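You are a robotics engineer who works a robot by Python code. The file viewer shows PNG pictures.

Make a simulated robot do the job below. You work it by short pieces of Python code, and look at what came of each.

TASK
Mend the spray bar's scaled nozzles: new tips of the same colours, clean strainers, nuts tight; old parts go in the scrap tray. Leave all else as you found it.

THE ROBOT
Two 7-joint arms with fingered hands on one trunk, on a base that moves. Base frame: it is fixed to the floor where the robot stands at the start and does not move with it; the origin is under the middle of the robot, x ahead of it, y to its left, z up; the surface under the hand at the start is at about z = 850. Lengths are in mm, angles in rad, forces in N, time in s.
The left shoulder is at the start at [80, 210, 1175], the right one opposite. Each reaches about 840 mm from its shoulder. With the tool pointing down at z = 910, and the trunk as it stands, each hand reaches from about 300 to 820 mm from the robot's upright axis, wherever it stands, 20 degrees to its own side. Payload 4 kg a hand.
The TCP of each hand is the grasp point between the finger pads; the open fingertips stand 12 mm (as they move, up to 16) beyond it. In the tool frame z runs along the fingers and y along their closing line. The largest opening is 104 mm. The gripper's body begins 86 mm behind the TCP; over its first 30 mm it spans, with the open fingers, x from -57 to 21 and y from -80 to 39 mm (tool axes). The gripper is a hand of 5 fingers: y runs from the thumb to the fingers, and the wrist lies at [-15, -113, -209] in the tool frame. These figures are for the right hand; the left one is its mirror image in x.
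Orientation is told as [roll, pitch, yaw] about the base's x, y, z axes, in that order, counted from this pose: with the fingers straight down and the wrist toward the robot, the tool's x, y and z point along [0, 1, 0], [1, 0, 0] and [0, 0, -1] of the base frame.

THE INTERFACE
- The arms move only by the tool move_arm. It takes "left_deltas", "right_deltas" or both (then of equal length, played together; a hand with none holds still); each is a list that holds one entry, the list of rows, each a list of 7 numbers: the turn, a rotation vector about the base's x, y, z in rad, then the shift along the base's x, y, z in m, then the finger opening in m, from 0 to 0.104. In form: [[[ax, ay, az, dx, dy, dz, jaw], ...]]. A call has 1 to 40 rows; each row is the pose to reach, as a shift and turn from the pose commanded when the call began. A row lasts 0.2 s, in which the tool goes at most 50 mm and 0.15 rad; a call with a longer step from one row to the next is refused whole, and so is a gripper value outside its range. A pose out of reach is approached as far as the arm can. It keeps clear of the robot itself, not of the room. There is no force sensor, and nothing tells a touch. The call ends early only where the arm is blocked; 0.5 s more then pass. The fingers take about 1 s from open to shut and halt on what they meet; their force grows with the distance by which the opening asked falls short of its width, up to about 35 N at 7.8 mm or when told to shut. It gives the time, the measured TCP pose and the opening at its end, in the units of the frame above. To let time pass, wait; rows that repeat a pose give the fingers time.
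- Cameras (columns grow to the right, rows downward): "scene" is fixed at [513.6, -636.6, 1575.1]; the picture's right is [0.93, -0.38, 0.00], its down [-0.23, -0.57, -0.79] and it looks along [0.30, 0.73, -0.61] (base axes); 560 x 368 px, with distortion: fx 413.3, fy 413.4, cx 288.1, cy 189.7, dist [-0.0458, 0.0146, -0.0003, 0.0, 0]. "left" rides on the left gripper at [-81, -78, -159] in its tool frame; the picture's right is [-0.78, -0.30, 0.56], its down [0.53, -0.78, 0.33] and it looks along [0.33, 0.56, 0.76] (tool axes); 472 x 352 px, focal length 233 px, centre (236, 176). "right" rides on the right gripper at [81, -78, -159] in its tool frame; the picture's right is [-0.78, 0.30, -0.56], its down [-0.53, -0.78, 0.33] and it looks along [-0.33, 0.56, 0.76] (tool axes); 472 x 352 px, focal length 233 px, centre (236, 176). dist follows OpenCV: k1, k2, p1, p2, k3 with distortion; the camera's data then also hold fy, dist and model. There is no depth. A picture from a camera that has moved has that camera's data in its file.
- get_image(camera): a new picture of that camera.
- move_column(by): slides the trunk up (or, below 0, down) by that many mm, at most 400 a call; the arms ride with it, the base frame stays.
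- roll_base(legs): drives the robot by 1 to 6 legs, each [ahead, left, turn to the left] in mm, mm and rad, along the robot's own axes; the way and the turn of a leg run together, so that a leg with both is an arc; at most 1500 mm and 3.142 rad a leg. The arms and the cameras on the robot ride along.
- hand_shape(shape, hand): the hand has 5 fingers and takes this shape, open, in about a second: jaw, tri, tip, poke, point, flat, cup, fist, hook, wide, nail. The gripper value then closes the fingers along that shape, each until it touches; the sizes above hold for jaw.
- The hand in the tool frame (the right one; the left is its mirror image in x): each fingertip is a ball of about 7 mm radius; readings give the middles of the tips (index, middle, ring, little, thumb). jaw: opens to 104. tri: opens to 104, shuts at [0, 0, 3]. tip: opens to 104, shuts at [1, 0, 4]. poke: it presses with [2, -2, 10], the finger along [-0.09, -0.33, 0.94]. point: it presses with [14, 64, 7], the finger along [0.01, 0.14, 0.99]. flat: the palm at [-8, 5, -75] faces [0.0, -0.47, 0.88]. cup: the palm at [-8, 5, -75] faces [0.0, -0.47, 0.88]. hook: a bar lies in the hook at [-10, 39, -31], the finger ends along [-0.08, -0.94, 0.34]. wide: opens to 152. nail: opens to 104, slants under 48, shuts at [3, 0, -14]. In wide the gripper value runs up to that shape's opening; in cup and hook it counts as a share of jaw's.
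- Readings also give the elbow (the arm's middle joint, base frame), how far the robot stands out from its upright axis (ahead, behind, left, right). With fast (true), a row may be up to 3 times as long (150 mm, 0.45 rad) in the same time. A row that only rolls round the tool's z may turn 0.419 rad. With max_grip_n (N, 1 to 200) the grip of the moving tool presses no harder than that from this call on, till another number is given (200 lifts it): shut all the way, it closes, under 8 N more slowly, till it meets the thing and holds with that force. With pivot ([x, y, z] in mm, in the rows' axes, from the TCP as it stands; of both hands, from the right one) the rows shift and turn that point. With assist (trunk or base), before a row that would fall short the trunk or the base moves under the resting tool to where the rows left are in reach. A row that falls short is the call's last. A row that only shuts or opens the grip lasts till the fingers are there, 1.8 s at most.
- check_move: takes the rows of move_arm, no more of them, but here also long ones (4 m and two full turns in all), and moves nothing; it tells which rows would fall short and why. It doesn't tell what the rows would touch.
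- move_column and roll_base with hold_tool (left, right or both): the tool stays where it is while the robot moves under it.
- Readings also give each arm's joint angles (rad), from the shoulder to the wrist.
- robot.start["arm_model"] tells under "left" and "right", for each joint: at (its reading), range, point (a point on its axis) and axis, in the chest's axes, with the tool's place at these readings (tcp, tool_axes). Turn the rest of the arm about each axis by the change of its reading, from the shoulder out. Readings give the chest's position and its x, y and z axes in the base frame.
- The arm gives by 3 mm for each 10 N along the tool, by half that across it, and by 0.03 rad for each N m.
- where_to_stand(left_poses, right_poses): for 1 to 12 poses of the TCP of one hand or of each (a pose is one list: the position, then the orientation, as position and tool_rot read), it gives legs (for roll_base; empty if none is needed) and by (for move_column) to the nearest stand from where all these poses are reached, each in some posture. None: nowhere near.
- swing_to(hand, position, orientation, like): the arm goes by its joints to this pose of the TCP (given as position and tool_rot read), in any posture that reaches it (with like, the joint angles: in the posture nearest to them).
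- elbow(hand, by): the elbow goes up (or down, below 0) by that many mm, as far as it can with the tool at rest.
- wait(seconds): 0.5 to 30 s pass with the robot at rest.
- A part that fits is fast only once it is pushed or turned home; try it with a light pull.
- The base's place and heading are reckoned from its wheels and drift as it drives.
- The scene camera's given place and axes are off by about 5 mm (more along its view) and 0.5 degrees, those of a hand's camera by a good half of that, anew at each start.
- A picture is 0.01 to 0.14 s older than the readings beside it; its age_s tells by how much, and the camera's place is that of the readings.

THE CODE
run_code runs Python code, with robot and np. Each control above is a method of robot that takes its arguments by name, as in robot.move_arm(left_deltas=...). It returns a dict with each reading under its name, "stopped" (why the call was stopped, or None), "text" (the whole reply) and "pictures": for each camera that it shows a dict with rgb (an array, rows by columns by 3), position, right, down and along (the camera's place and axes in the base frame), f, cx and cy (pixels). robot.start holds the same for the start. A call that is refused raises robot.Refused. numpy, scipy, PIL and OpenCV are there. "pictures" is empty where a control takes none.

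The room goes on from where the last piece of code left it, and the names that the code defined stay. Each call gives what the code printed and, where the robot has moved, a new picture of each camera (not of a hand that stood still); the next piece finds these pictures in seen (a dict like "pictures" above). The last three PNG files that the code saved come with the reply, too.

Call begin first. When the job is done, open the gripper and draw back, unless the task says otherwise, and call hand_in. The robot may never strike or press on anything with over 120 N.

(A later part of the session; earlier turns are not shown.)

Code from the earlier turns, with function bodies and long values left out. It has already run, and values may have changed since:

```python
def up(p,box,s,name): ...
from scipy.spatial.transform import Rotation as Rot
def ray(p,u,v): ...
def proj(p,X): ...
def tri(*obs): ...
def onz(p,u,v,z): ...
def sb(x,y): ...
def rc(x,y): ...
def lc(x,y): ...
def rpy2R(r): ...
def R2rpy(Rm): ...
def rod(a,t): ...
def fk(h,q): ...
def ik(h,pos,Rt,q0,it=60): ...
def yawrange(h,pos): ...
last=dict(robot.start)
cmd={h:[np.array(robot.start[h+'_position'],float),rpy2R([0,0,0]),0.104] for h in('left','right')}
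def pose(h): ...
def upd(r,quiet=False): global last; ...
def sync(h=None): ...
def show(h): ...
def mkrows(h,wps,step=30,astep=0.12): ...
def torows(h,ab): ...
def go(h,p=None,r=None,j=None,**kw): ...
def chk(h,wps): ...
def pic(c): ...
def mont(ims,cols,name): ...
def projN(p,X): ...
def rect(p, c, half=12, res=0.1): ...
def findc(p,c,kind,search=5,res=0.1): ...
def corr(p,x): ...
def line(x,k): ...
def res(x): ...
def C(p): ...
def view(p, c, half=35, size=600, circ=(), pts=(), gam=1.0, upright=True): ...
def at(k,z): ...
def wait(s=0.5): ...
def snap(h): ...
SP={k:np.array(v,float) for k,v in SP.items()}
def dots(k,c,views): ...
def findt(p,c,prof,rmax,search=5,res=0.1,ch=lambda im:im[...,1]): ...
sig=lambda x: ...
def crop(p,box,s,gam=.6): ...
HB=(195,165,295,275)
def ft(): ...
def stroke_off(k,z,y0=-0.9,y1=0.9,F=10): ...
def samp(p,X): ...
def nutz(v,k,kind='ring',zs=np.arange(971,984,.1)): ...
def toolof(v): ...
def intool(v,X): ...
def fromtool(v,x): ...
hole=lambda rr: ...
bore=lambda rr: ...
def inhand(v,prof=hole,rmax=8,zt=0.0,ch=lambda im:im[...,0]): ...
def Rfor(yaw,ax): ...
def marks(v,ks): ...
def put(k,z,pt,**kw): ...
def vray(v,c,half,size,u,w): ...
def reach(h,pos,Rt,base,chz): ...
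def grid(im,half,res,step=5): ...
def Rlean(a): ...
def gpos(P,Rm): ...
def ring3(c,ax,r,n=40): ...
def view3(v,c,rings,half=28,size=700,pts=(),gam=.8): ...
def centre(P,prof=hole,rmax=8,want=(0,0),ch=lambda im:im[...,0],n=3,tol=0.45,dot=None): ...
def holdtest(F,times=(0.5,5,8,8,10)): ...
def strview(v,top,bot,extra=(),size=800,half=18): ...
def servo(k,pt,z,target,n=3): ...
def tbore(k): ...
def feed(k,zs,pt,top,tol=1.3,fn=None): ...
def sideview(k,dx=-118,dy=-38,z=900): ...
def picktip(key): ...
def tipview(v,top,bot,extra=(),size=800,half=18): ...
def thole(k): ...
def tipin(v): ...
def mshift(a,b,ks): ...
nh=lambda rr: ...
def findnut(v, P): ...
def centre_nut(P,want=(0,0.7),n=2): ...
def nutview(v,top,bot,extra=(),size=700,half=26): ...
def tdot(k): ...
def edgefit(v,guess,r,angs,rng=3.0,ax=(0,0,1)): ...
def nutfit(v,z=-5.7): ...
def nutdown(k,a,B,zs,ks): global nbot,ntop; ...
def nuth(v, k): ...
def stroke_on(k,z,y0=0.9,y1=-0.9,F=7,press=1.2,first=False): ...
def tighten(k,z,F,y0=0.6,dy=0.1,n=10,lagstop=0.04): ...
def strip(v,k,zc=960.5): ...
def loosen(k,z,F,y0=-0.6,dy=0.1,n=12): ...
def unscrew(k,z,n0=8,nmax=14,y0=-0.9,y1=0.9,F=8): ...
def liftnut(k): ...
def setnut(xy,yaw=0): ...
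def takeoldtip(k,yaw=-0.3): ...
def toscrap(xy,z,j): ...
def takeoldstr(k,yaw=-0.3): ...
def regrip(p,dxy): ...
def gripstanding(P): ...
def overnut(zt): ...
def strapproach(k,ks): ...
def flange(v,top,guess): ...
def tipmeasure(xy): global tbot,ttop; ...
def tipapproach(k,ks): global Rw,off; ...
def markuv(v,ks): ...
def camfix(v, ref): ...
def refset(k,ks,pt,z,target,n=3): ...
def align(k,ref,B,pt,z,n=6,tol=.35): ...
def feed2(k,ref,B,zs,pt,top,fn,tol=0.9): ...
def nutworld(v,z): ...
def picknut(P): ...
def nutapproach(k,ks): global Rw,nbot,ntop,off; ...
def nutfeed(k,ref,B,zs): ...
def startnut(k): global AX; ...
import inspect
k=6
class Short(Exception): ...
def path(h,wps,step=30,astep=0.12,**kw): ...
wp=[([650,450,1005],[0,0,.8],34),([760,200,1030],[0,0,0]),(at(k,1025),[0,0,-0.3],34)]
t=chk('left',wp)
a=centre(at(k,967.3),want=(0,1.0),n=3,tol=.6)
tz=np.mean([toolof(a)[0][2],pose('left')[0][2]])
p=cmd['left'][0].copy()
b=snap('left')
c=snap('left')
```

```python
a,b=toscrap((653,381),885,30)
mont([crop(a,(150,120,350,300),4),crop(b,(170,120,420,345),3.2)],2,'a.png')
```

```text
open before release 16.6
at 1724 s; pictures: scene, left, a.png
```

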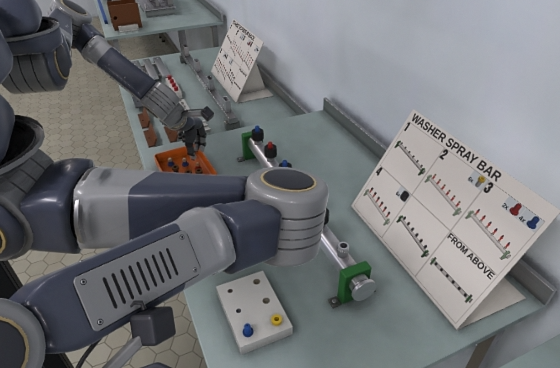

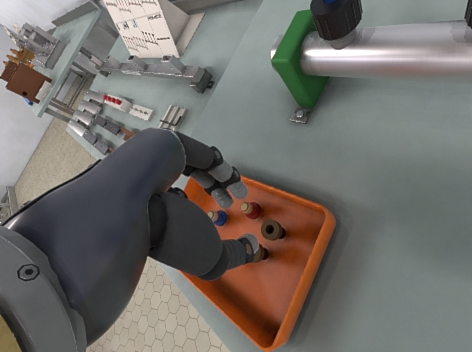

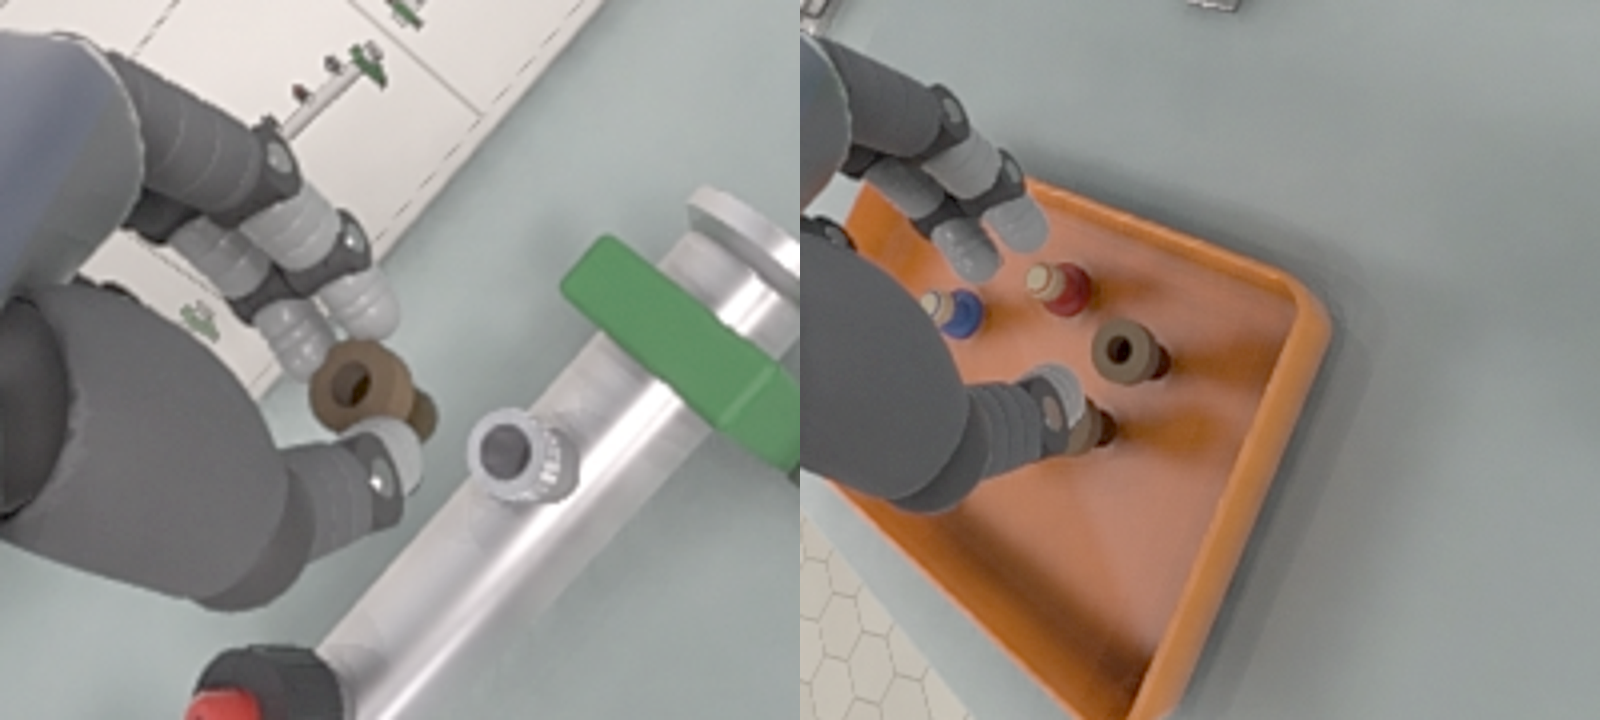

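```python
S=np.array(SP['s3'],float);print(SP)
p=cmd['left'][0]
wp=[([690,330,985],[0,0,.7],30),([700,100,985],[0,0,-0.1]),(S+[0,0,80],[0,0,-0.7],30)]
t=chk('left',wp+[(S,None)]);print(t[:300]);assert t.startswith('every row')
path('left',wp,step=35);wait();a=snap('left')
print(findt(C(a),S,hole,8))
go('left',S+[0,0,10],step=15);wait()
b=centre(S,want=(0,1));show('left')
mont([crop(a,(120,90,400,340),3),crop(b,HB,4)],2,'a.png')
```

```text
{'r': array([616.1 , -70.28, 901.89]), 'b1': array([ 618.13, -125.66,  901.68]), 'b2': array([ 620.18, -181.14,  901.39]), 's1': array([675.17, -68.11, 888.16]), 's2': array([ 678.2, -123.7,  887. ]), 's3': array([ 680.3, -179.1,  887. ])}
every row is in reach
left fingertips at the last pose, as now bent (base frame): [[692.0, -200.0, 882.0], [703.0, -187.0, 882.0], [691.0, -156.0, 941.0], [698.0, -147.0, 948.0], [664.0, -166.0, 883.0]]
(array([277.16, 232.24]), np.float32(0.9579703), array([ 681.7, -180.1,  887. ]))
 centre [ 681.4 -179.   887. ] 0.91 [-1.37  1.7 ] tool z 896.5
 centre [ 681.3 -179.2  887. ] 0.9 [-0.01  0.44] tool z 896.6
left [ 680.2 -178.9  895.8] rot [-0.003, 0.001, -0.706] open 30.2 q [-0.15, 1.25, -1.97, 1.4, 0.58, -0.87, 1.37] t 1733.4
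at 1733 s; pictures: scene, left, a.png
```

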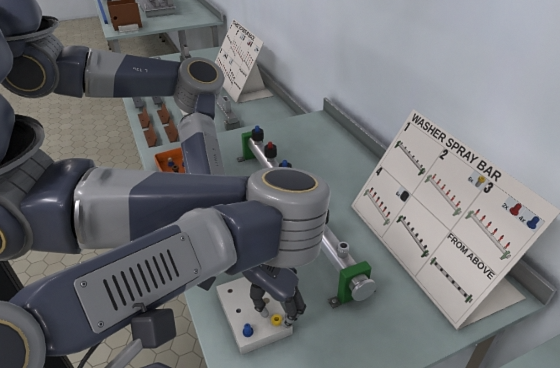

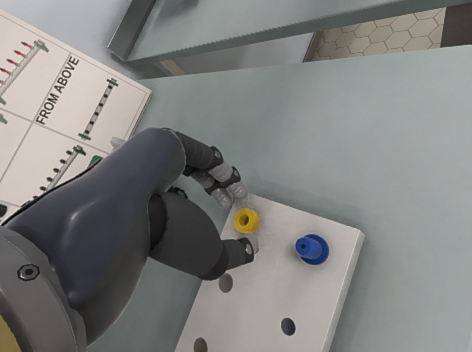

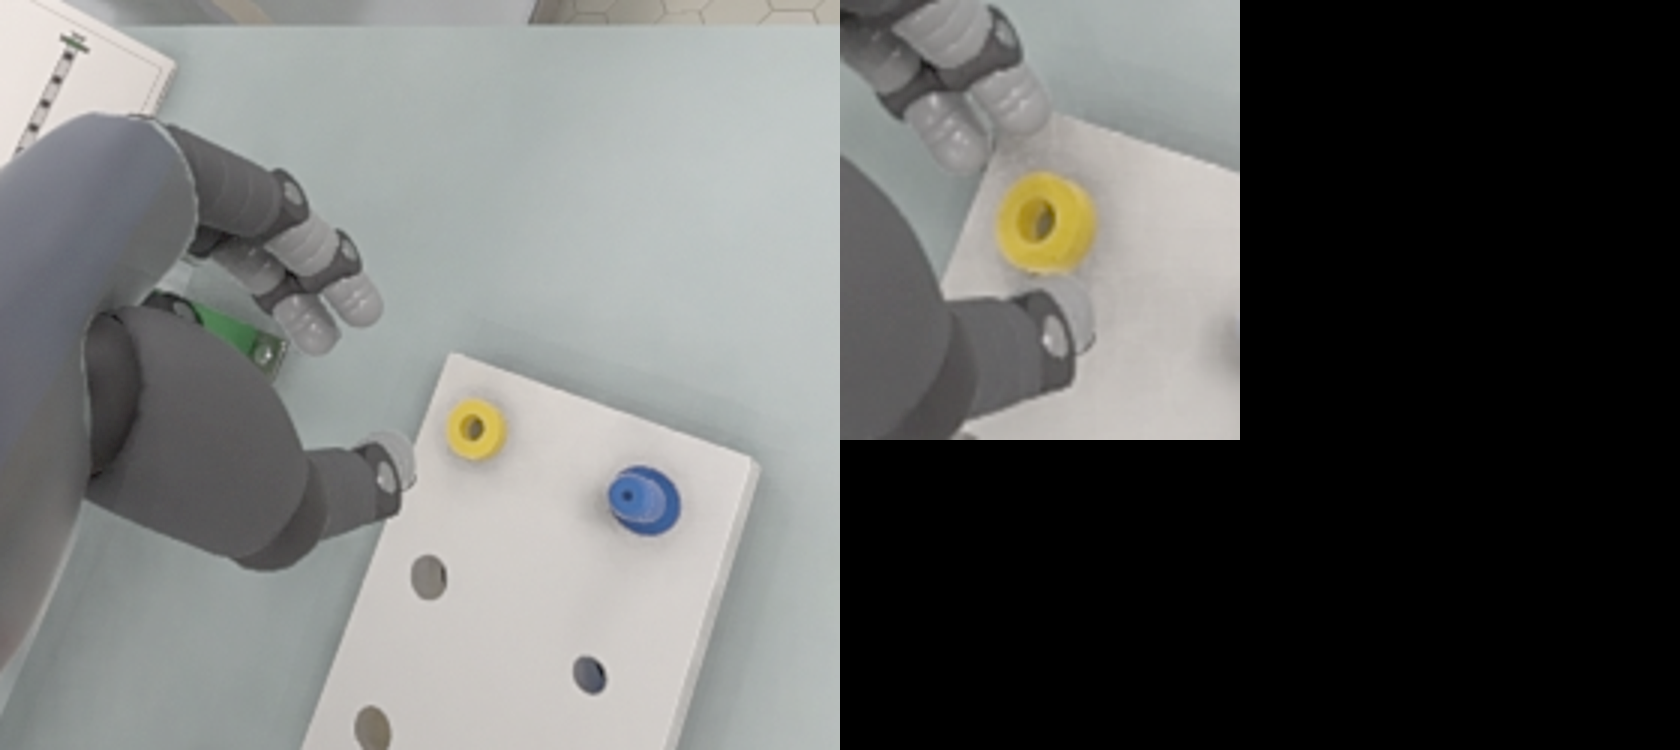

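```python
p=cmd['left'][0].copy();print(p)
go('left',j=27);p[2]=887.6;go('left',p,step=2.5);wait();show('left')
a=centre(S,want=(0,1),n=2,tol=.7);p=cmd['left'][0].copy()
for j in(24,21,18): go('left',j=j)
go('left',j=0,max_grip_n=2.5);wait();b=snap('left');print(last['left_opening'],ft())
go('left',p+[0,0,8],step=2);wait(1);c=snap('left');print(last['left_opening'],ft());show('left')
mont([crop(x,HB,4) for x in (a,b,c)],3,'a.png')
```

```text
[ 679.21 -177.74  897.  ]
left [ 680.4 -178.4  887.7] rot [-0.003, 0.001, -0.706] open 28.4 q [-0.16, 1.25, -1.99, 1.39, 0.58, -0.86, 1.39] t 1735.8
 centre [ 680.6 -179.   887. ] 0.9 [-0.02  0.04] tool z 888.0
16.7 [[-9.3, 14.9, 4.0], [8.0, 15.2, 3.8], [-0.1, -16.0, 2.8]]
16.6 [[-9.3, 14.9, 4.0], [8.0, 15.2, 3.8], [-0.1, -16.0, 2.8]]
left [ 679.4 -178.8  896.5] rot [-0.003, 0.001, -0.706] open 16.6 q [-0.16, 1.26, -1.98, 1.41, 0.59, -0.87, 1.38] t 1741.0
at 1741 s; pictures: scene, left, a.png
```

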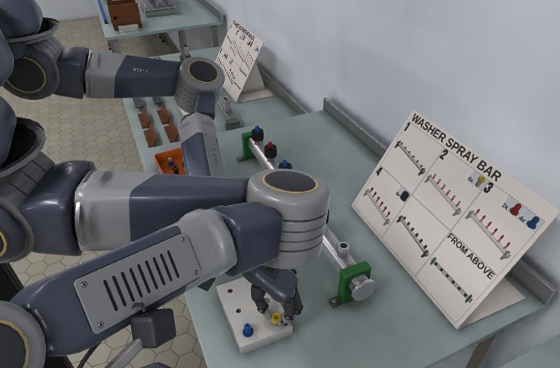

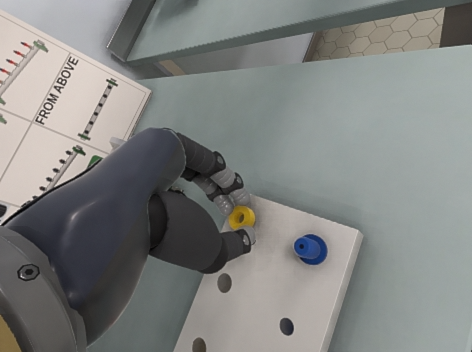

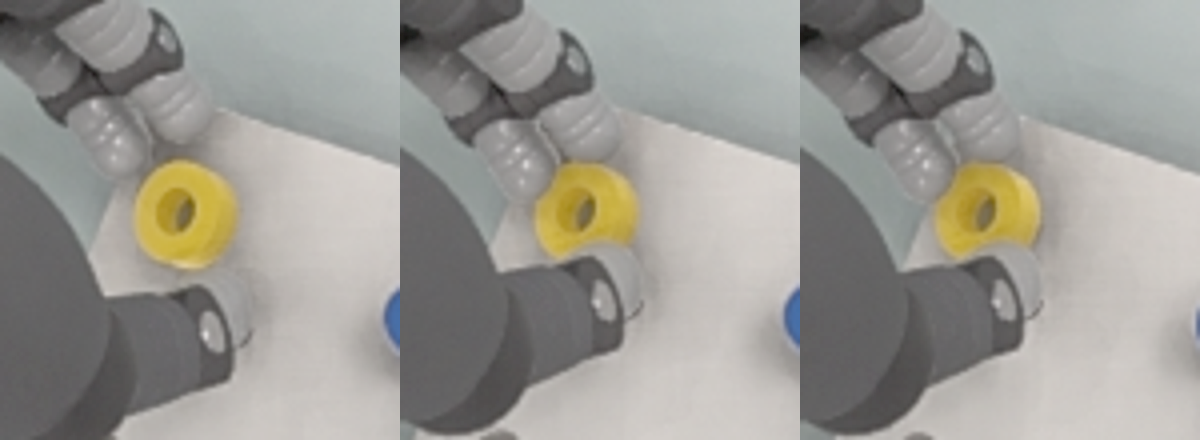

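```python
p2=p.copy();p2[2]=887.2
P,T=regrip(p2,(-26,27));print(P);show('left')
mont([crop(x,HB,4) for x in T],3,'a.png')
```

```text
centre [ 652.91 -151.81  910.  ] 0.94 [-0.26  0.51] tool z 907.7
 centre [ 652.81 -151.91  910.  ] 0.93 [-0.76  0.11] tool z 908.1
 centre [ 651.91 -152.81  910.  ] 0.93 [-0.6  -0.68] tool z 906.9
[ 654.01 -151.41  910.  ]
left [ 652.2 -151.7  906.7] rot [-0.003, 0.001, -0.706] open 29.9 q [-0.07, 1.26, -2.0, 1.58, 0.52, -0.96, 1.45] t 1752.4
at 1752 s; pictures: scene, left, a.png
```

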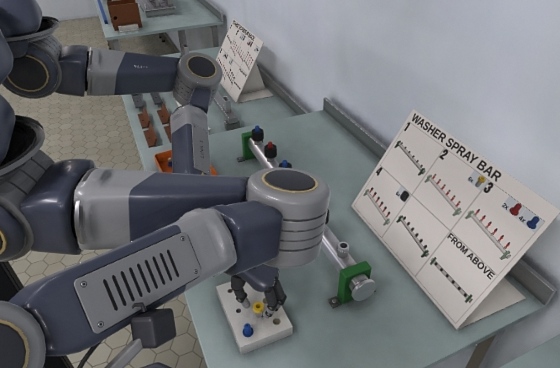

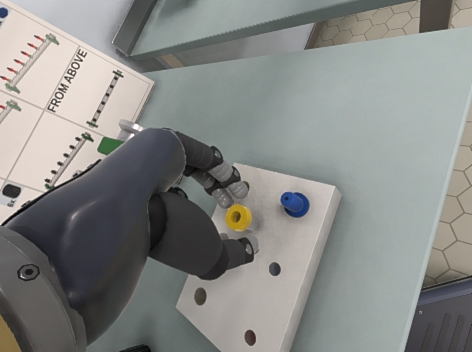

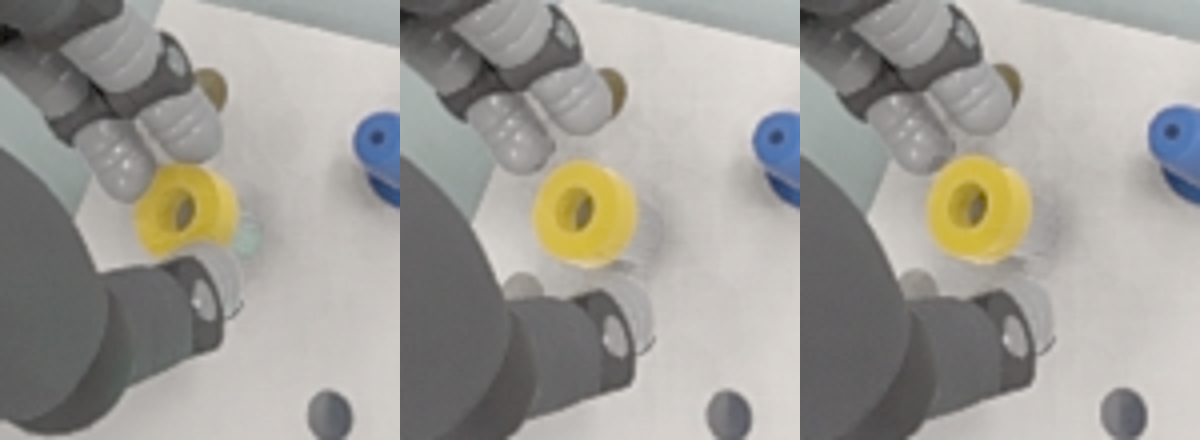

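```python
zt,T=gripstanding(P)
mont([crop(x,HB,4) for x in T],3,'a.png')
```

```text
zt -2.586293616276805 [ 0.44  1.6  -2.59]
11.2 [[-8.5, 12.0, 4.2], [8.1, 14.8, 3.7], [-0.4, -14.8, 2.4]]
[ 1.07 -0.13 -2.59]
[ 1.42 -0.03 -2.59]
[ 0.92  0.   -2.59]
at 1768 s; pictures: scene, left, a.png
```

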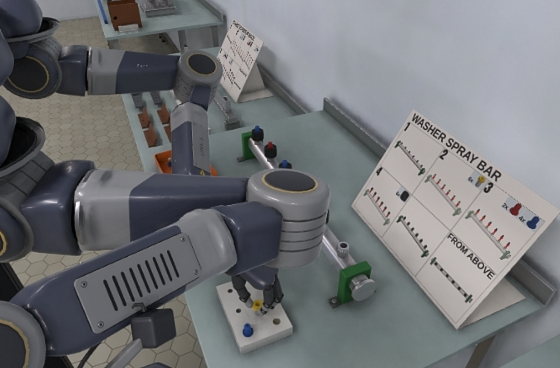

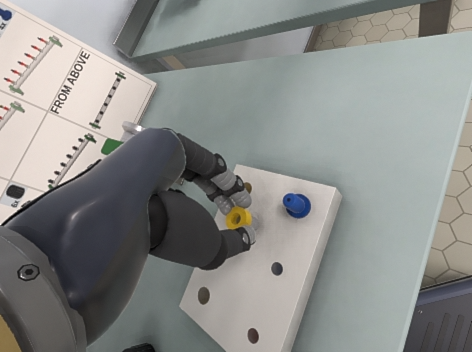

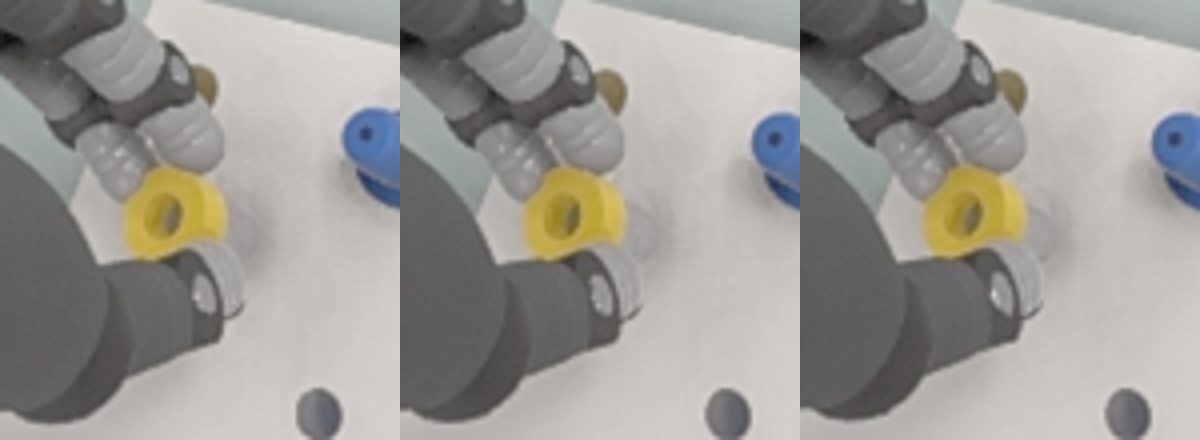

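```python
a,top=overnut(zt)
bot=top+[0,0,31]
mont([strview(a,top,bot),strview(a,top,top+[0,0,31.0],size=800,half=18) if False else view(a,fromtool(a,top+[0,0,18]),18,800)],2,'a.png')
```

```text
[ 1.52  0.15 -2.59] 11.2 [[-8.5, 12.0, 4.2], [8.1, 14.8, 3.7], [-0.4, -14.8, 2.4]]
at 1771 s; pictures: scene, left, a.png
```

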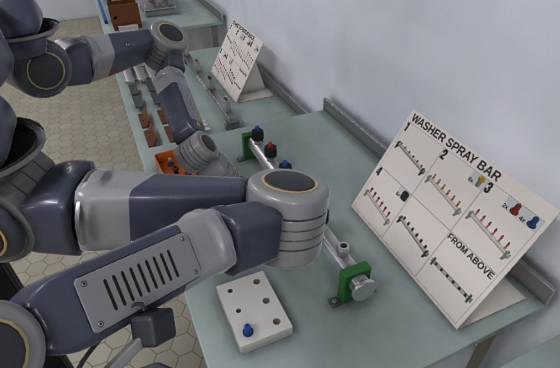

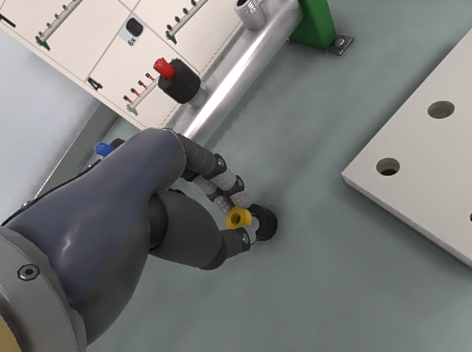

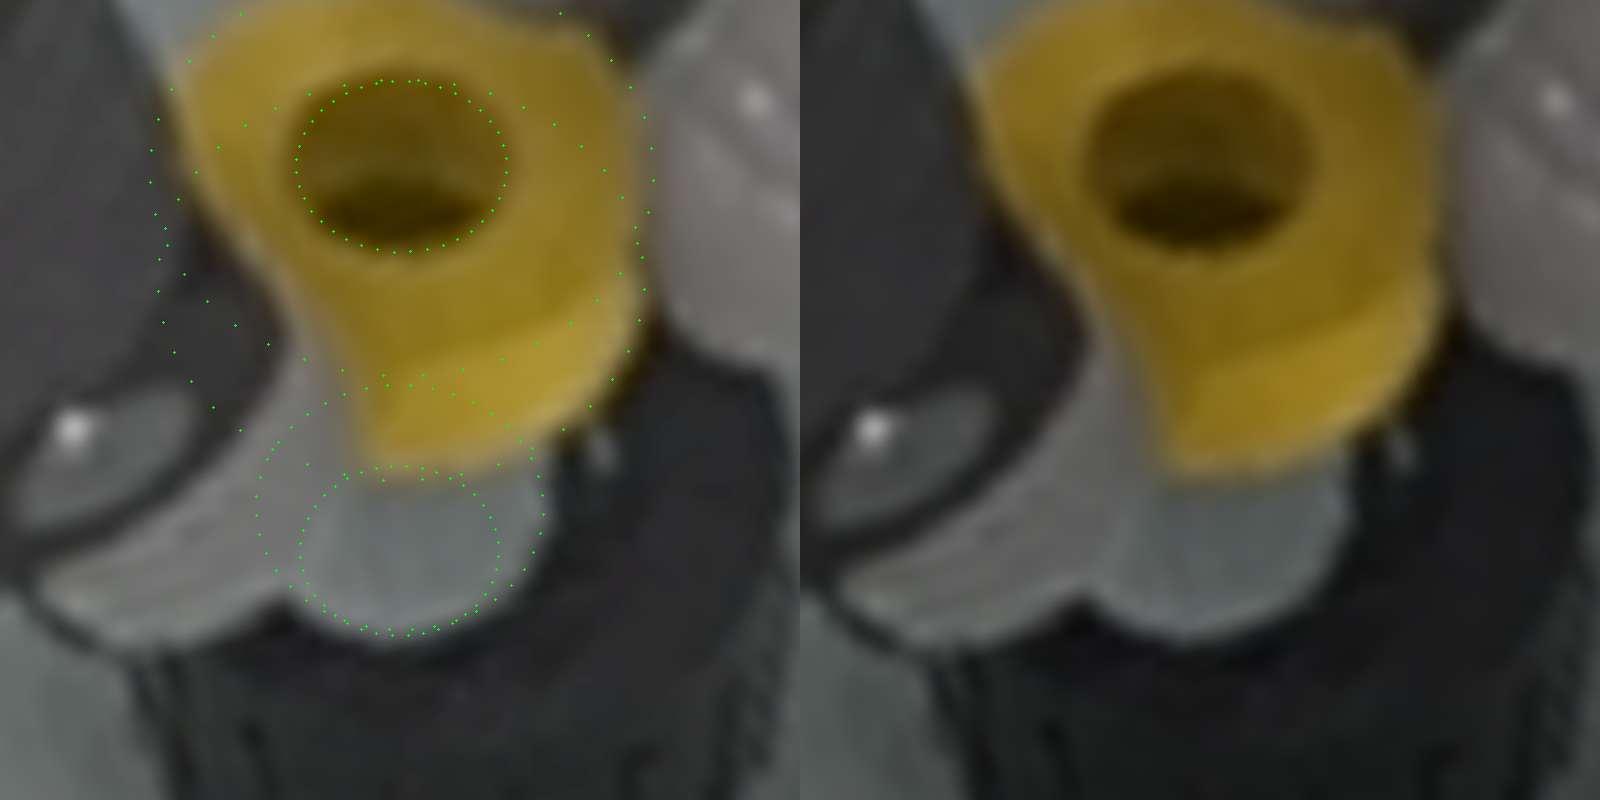

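```python
bot=top+[-0.2,-0.2,31];Rw=rpy2R([0,0,-0.3]);off=np.zeros(3)
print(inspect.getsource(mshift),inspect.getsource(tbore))
a,B,b,Bb=strapproach(k,[5])
print(B,Bb,off,last['left_opening'],ft())
Z=np.array([0,0,-1.])
mont([strview(a,top,bot,[(B,Z,7.2)],half=30),strview(b,top,bot,[(Bb,Z,7.2),(Bb,Z,11.5)])],2,'a.png')
```

```text
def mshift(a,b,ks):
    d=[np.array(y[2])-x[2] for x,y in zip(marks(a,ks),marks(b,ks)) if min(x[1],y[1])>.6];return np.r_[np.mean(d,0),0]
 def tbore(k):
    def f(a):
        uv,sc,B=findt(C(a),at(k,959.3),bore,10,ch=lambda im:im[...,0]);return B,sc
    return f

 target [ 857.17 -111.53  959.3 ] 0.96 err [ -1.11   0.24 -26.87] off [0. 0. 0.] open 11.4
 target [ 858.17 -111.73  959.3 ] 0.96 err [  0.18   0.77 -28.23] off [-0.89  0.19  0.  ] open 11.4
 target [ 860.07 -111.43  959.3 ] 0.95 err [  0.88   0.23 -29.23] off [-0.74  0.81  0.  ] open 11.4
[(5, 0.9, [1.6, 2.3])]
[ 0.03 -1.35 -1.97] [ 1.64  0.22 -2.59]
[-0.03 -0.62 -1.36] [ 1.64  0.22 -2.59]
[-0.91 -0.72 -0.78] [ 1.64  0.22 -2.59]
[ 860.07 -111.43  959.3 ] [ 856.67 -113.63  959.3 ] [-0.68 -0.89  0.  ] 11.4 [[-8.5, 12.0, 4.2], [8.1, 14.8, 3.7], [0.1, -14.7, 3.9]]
at 1783 s; pictures: scene, left, a.png
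```

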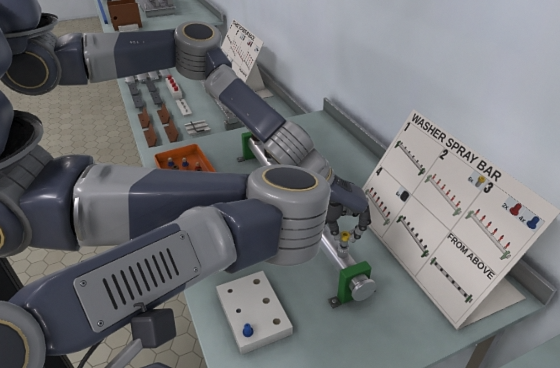

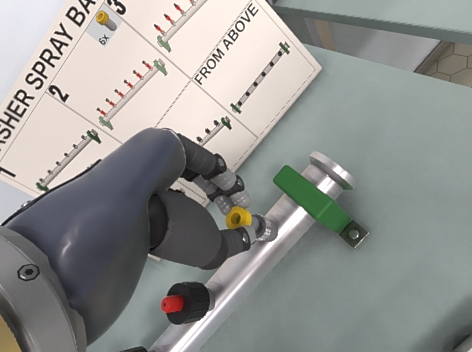

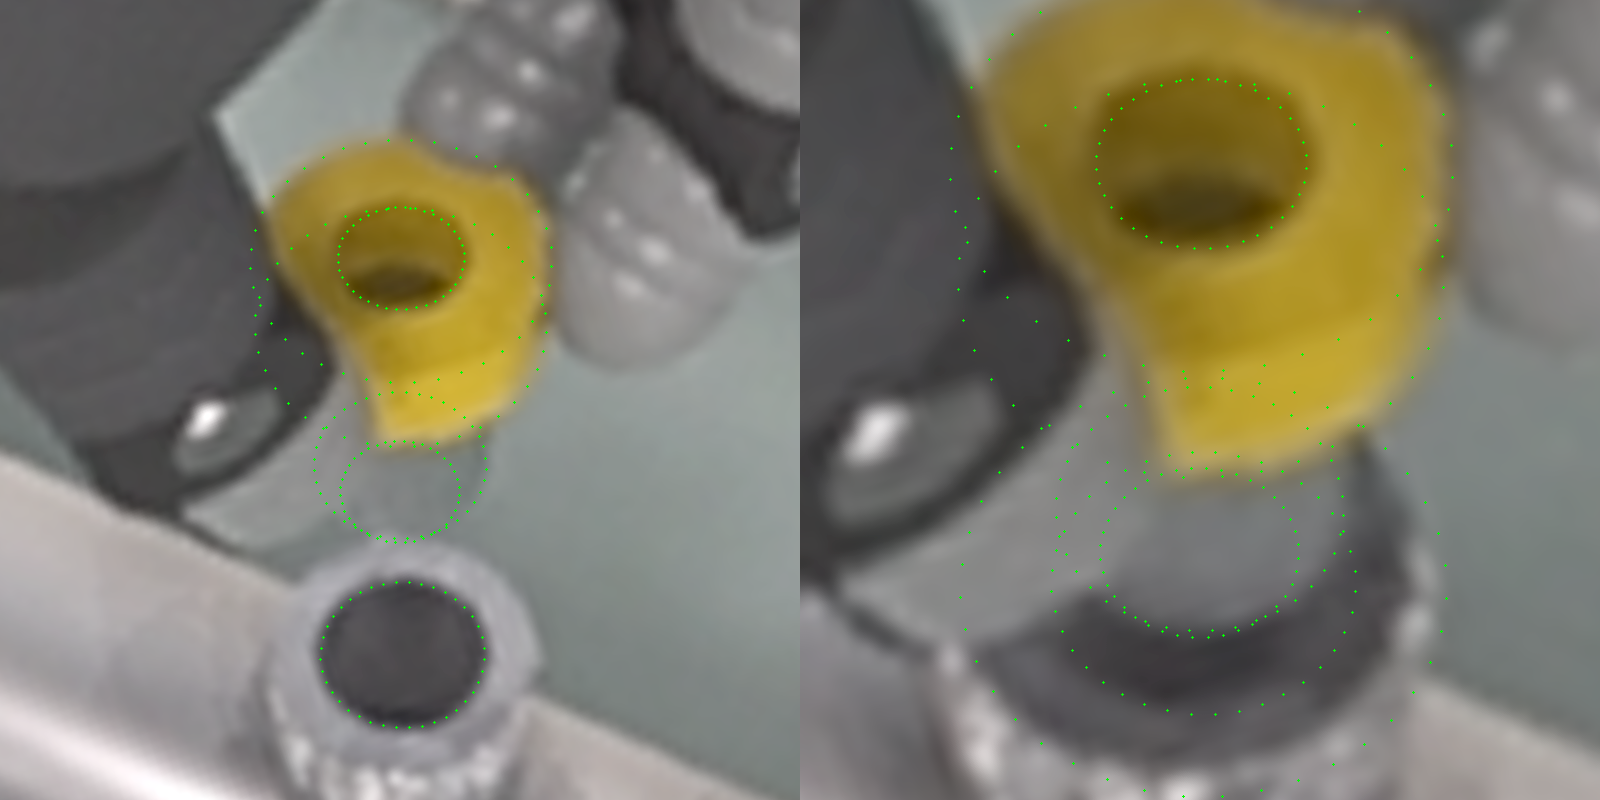

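```python
off[:2]-=.35*np.array([-0.91,-0.72]);top=np.array([1.64,.22,-2.59])
T=feed(k,(959,955,948,941,937.5),bot,top,tol=1.8)
mont([crop(x,HB,3.5) for x in T],5,'a.png')
```

```text
959 shift [-0.12 -0.07  0.  ] 0.72 z 958.3 11.4
955 shift [ 0. -0. -0.] 0.72 z 953.2 11.4
948 shift [-0.03 -0.1   0.  ] 0.74 z 947.6 11.4
  off [ 0.43 -1.86 -2.71] [0.002, 0.003, -0.004]
941 shift [ 0.07 -0.13  0.  ] 0.77 z 938.9 11.4
937.5 shift [0.22 0.03 0.  ] 0.77 z 938.0 11.6
at 1789 s; pictures: scene, left, a.png
```

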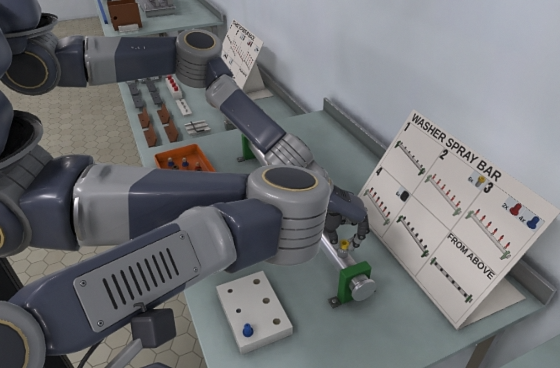

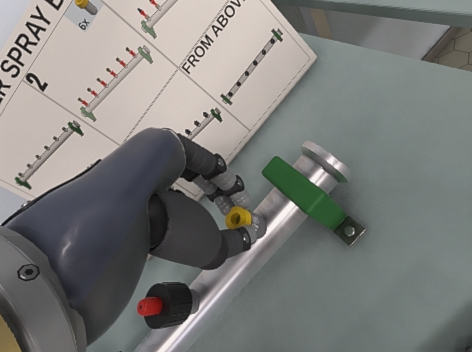

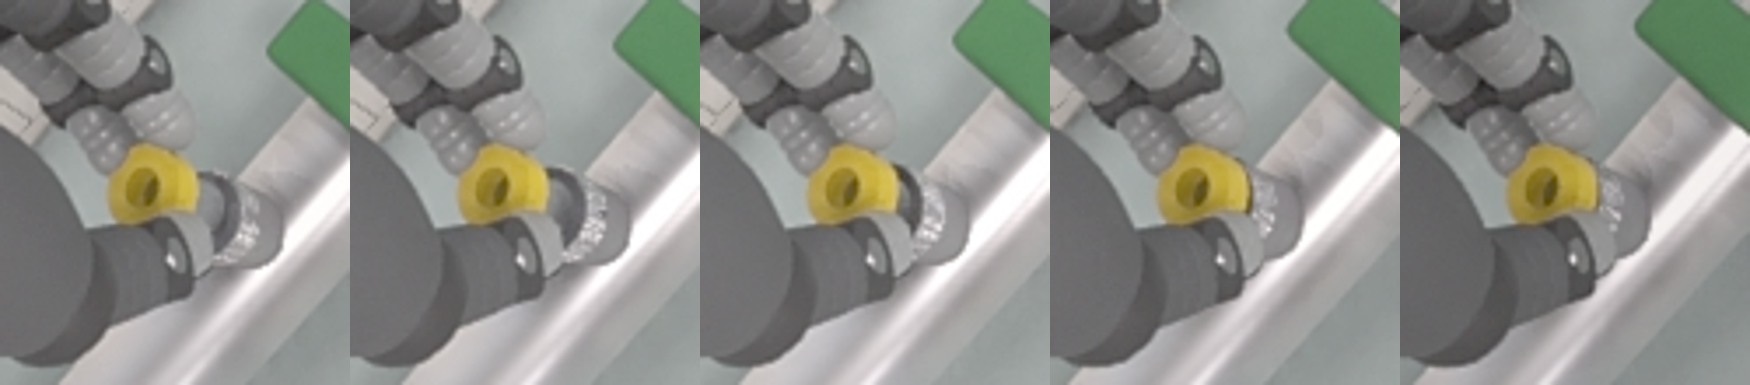

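```python
put(k,936.3,bot);wait();go('left',j=22);go('left',j=34);wait(1);a=snap('left')
print(findt(C(a),at(k,967.3),hole,8),marks(a,[5]))
p=cmd['left'][0].copy();go('left',[p[0],p[1],1015],step=12);wait();b=snap('left')
print(findt(C(b),at(k,967.3),hole,8),marks(b,[5]))
S=np.array(SP['b2'],float)
wp=[([720,-160,1010],[0,0,-.4],32),(S+[0,0,70],[0,0,-0.5],32)]
t=chk('left',wp+[(S+[0,0,-6],None)]);print(t[:300]);assert t.startswith('every row')
path('left',wp,step=30);go('left',S+[0,0,16],step=15);wait()
c=centre(S,dot='dot',want=(0,1.5));show('left')
mont([view(a,at(k,962),25,600),view(b,at(k,962),25,600),crop(c,HB,5.4)],3,'a.png')
```

```text
(array([234.53, 218.57]), np.float32(0.88560766), array([ 859.67, -111.93,  967.3 ])) [(5, 0.94, [0.9, 2.3])]
(array([262.8 , 227.46]), np.float32(0.95058656), array([ 858.87, -113.23,  967.3 ])) [(5, 0.91, [-0.3, 0.6])]
every row is in reach
left fingertips at the last pose, as now bent (base frame): [[637.0, -201.0, 891.0], [645.0, -186.0, 891.0], [626.0, -157.0, 951.0], [631.0, -146.0, 957.0], [598.0, -170.0, 892.0]]
 centre [ 622.08 -180.44  901.39] 0.95 [0.79 2.72] tool z 917.3
 centre [ 622.08 -180.74  901.39] 0.92 [ 0.02 -0.38] tool z 916.5
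left [ 620.3 -180.1  916.7] rot [0.001, 0.006, -0.502] open 30.4 q [-0.3, 1.29, -2.01, 1.53, 0.57, -1.16, 1.75] t 1800.0
at 1800 s; pictures: scene, left, a.png
```

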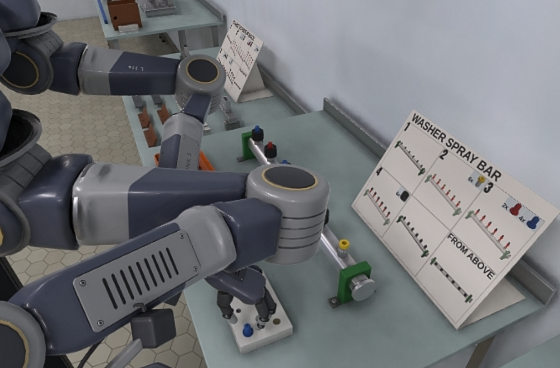

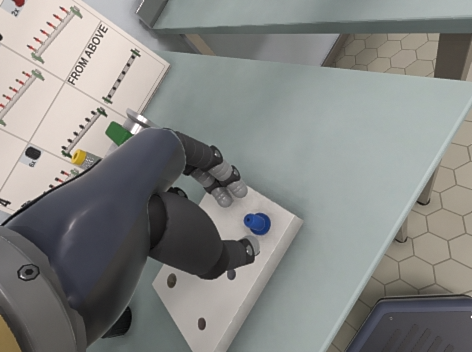

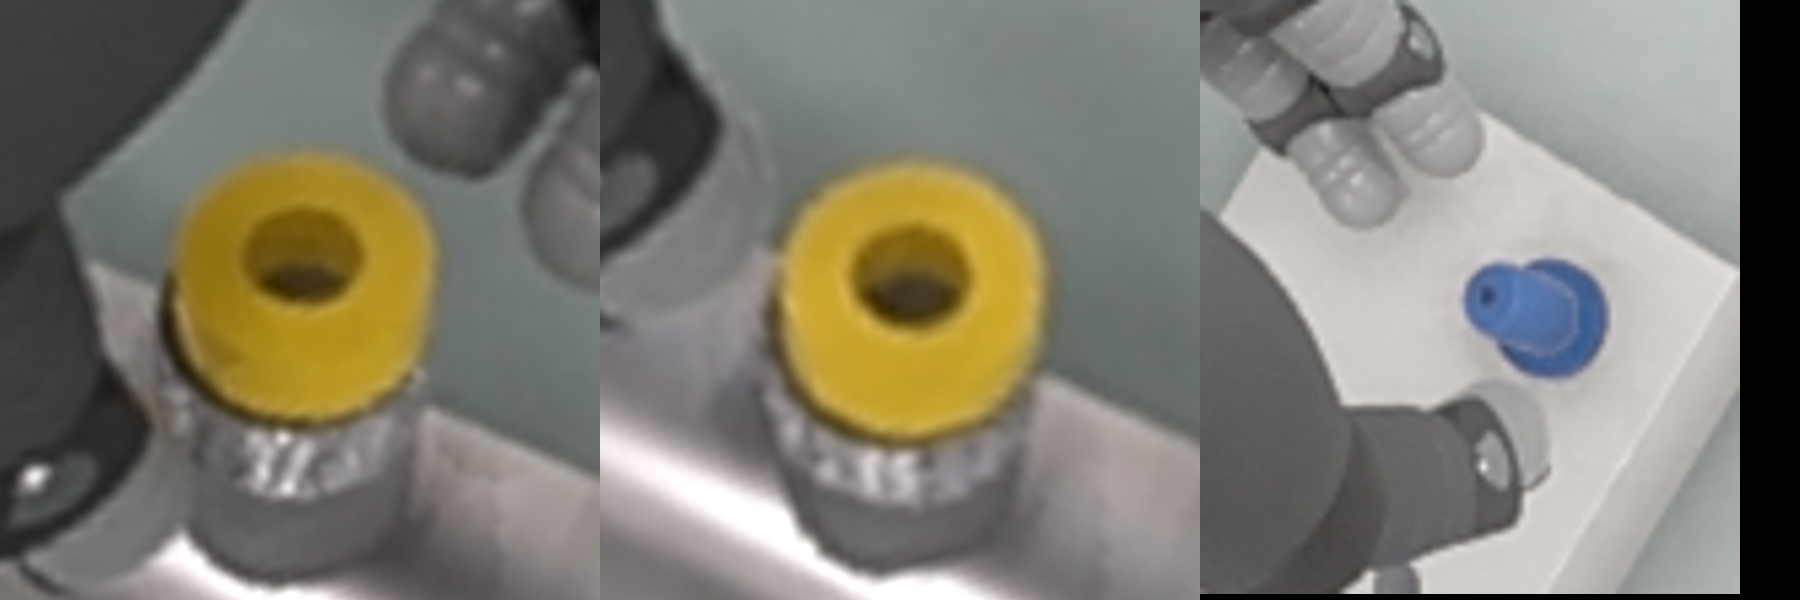

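```python
T,ttop=picktip('b2');tbot=ttop+[0,0,22]
print(ttop)
mont([tipview(T[0],intool(T[0],findc(C(T[0]),S,'dot')[2]),intool(T[0],findc(C(T[0]),S,'dot')[2]-[0,0,22])),tipview(T[-1],ttop,tbot)],2,'a.png')
mont([crop(x,HB,4) for x in T],4,'b.png')
```

```text
centre [ 621.78 -181.74  901.39] 0.94 [-0.32 -0.76] tool z 894.8
 centre [ 623.38 -181.34  901.39] 0.94 [0.77 0.21] tool z 895.0
before [ 0.64  1.99 -6.47]
[ 0.41  2.   -6.48] 0.9566814
[ 0.42  2.22 -6.48] 0.9458963
[ 0.55  2.03 -6.48] 0.949527
6.6 [[-8.5, 9.9, 3.9], [9.6, 9.0, 4.2], [0.3, -11.8, 2.6]]
[ 0.55  2.03 -6.48]
at 1814 s; pictures: scene, left, a.png, b.png
```

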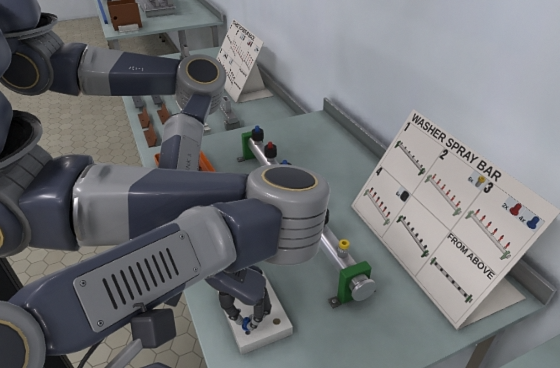

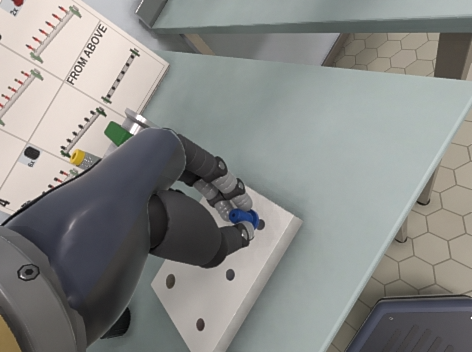

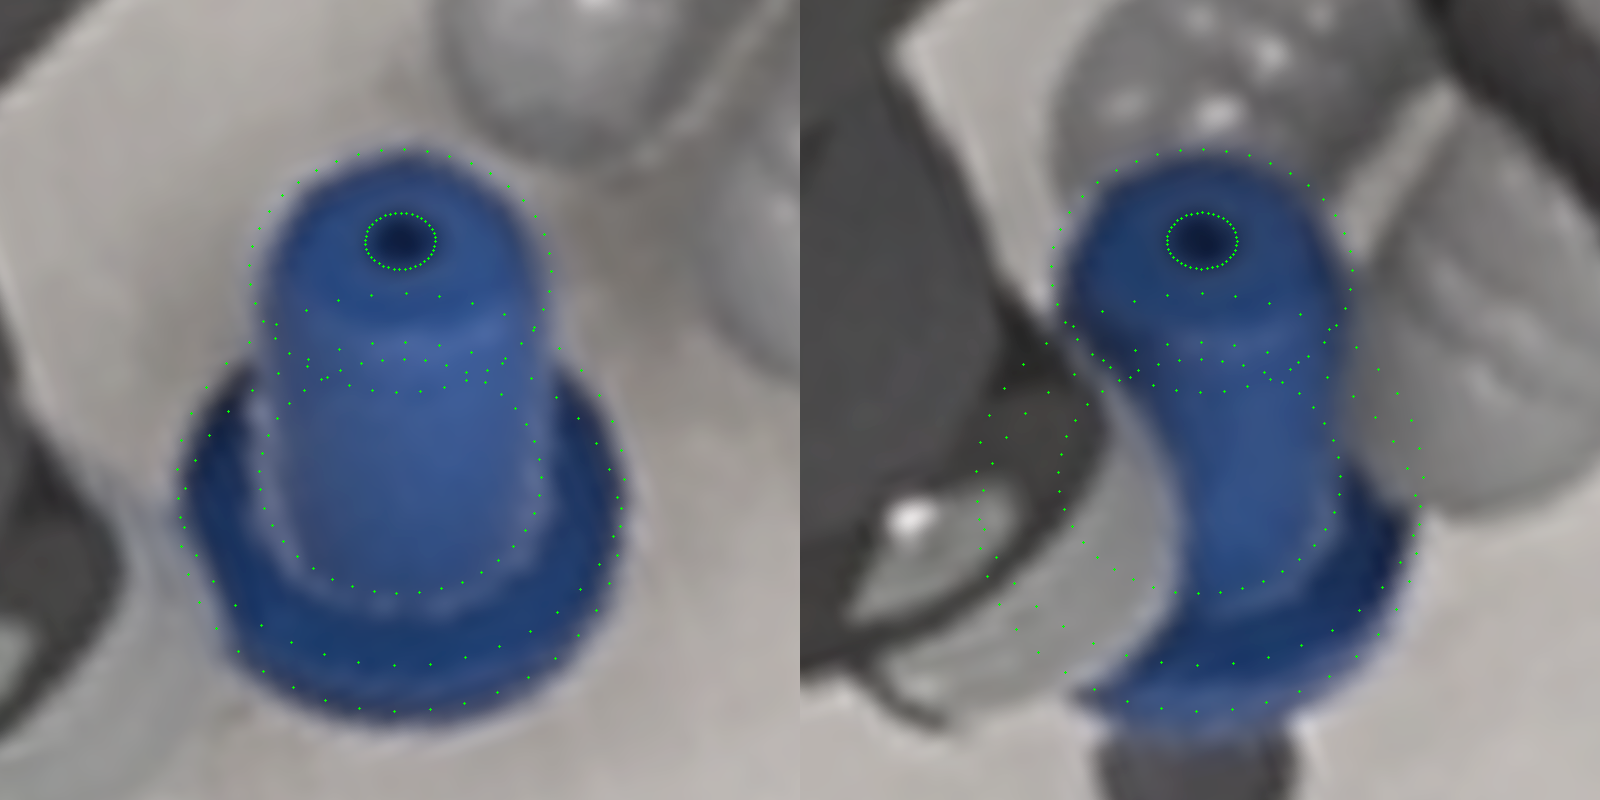

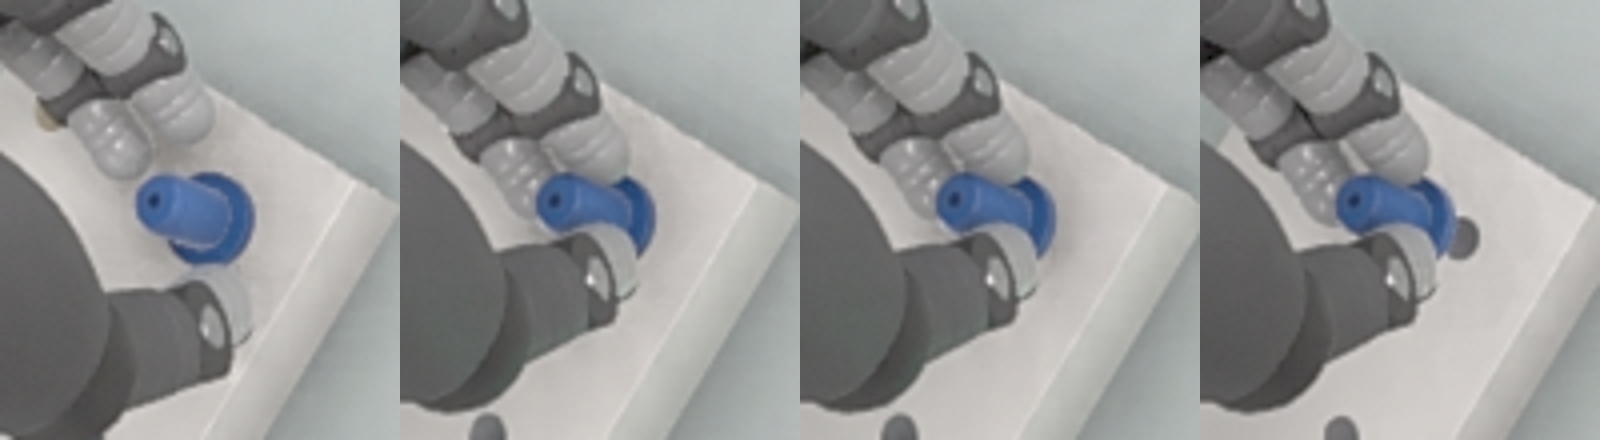

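```python
tbot=ttop+[0.13,-0.64,22];Rw=Rfor(-0.3,tbot-ttop);off=np.zeros(3)
p=cmd['left'][0];go('left',[p[0],p[1],1028],step=25);put(k,1012,tbot,step=28)
ref,B=refset(k,[5],tbot,1004,thole(k));print(ref,B,off)
a=snap('left')
b,Bb=align(k,ref,B,tbot,974)
print(intool(b,tipin(b)[0]),last['left_opening'],fromtool(b,tbot),Bb)
Ba=camfix(a,ref)(B)
mont([tipview(a,ttop,tbot,[(Ba,Z,4.4),(Ba,Z,10.5),(Ba-[0,0,8],Z,10.5)],half=34),tipview(b,ttop,tbot,[(Bb,Z,10.5),(Bb-[0,0,8],Z,10.5)],half=22)],2,'a.png')
```

```text
off [-0.03 -1.15 -3.98] [0.005, 0.004, -0.009]
{5: array([855.01, -11.53, 990.  ])} [ 858.7 -112.9  967.3] [-0.19 -0.15  0.  ]
 err [ 0.71  0.87 -6.5 ]
 err [ 0.3   0.44 -5.95]
 err [-0.46 -1.26 -5.45]
 err [-0.45 -0.66 -5.75]
 err [ 0.01  0.23 -5.41]
[ 0.39  2.19 -6.47] 8.4 [ 858.88 -113.17  972.79] [ 858.89 -112.95  967.38]
at 1830 s; pictures: scene, left, a.png
```

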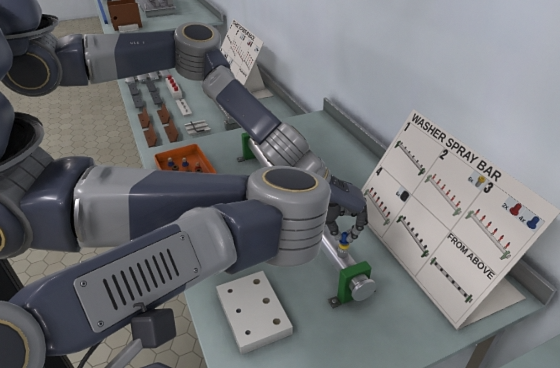

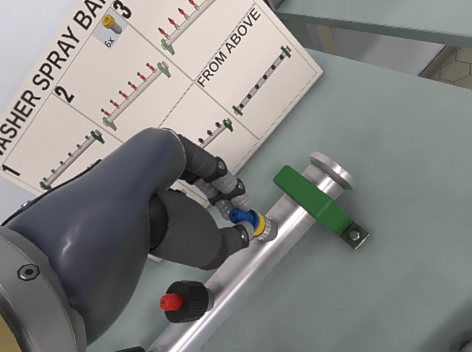

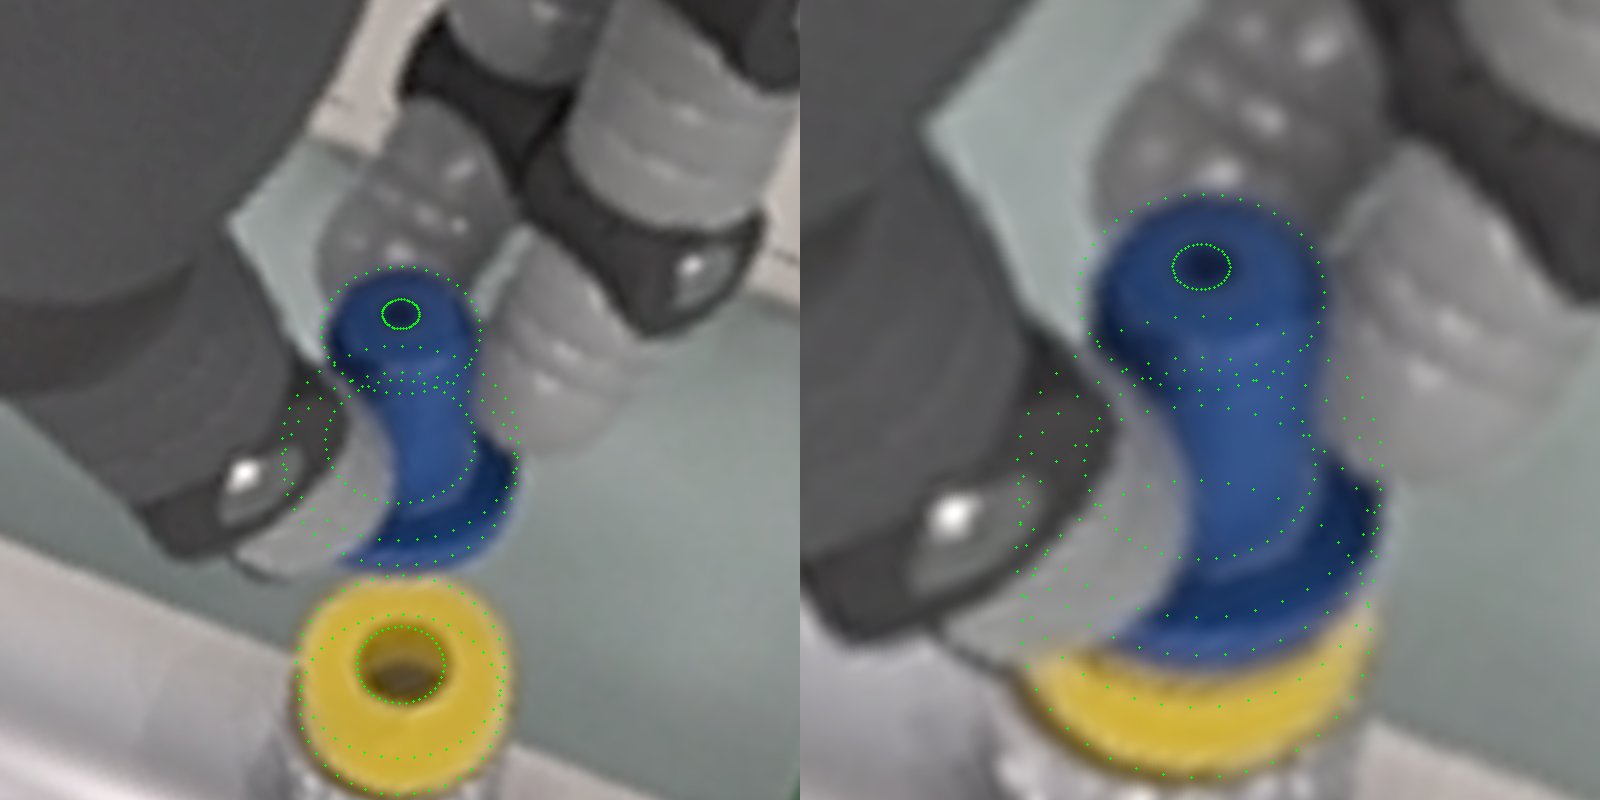

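```python
ttop=intool(b,tipin(b)[0]);tb2=ttop+[0.13,-0.64,22]
off[:2]+=(Rw@(tbot-tb2))[:2]*0.5;tbot=tb2
T=feed2(k,ref,B,(972.8,971.3,969.7,968.2),tbot,ttop,tipin)
print([round(fromtool(x,tbot)[2],1) for x in T],last['left_opening'])
mont([tipview(x,ttop,tbot,half=22,size=480) for x in T],4,'a.png')
```

```text
972.8 shift [0. 0.] err [ 0.39  0.18 -4.9 ]
971.3 shift [0.15 0.48] err [ 0.02  0.17 -4.01]
969.7 shift [0.65 1.05] err [ 0.11  0.28 -2.94]
[np.float64(972.2), np.float64(971.8), np.float64(969.8)] 8.8
at 1833 s; pictures: scene, a.png
```

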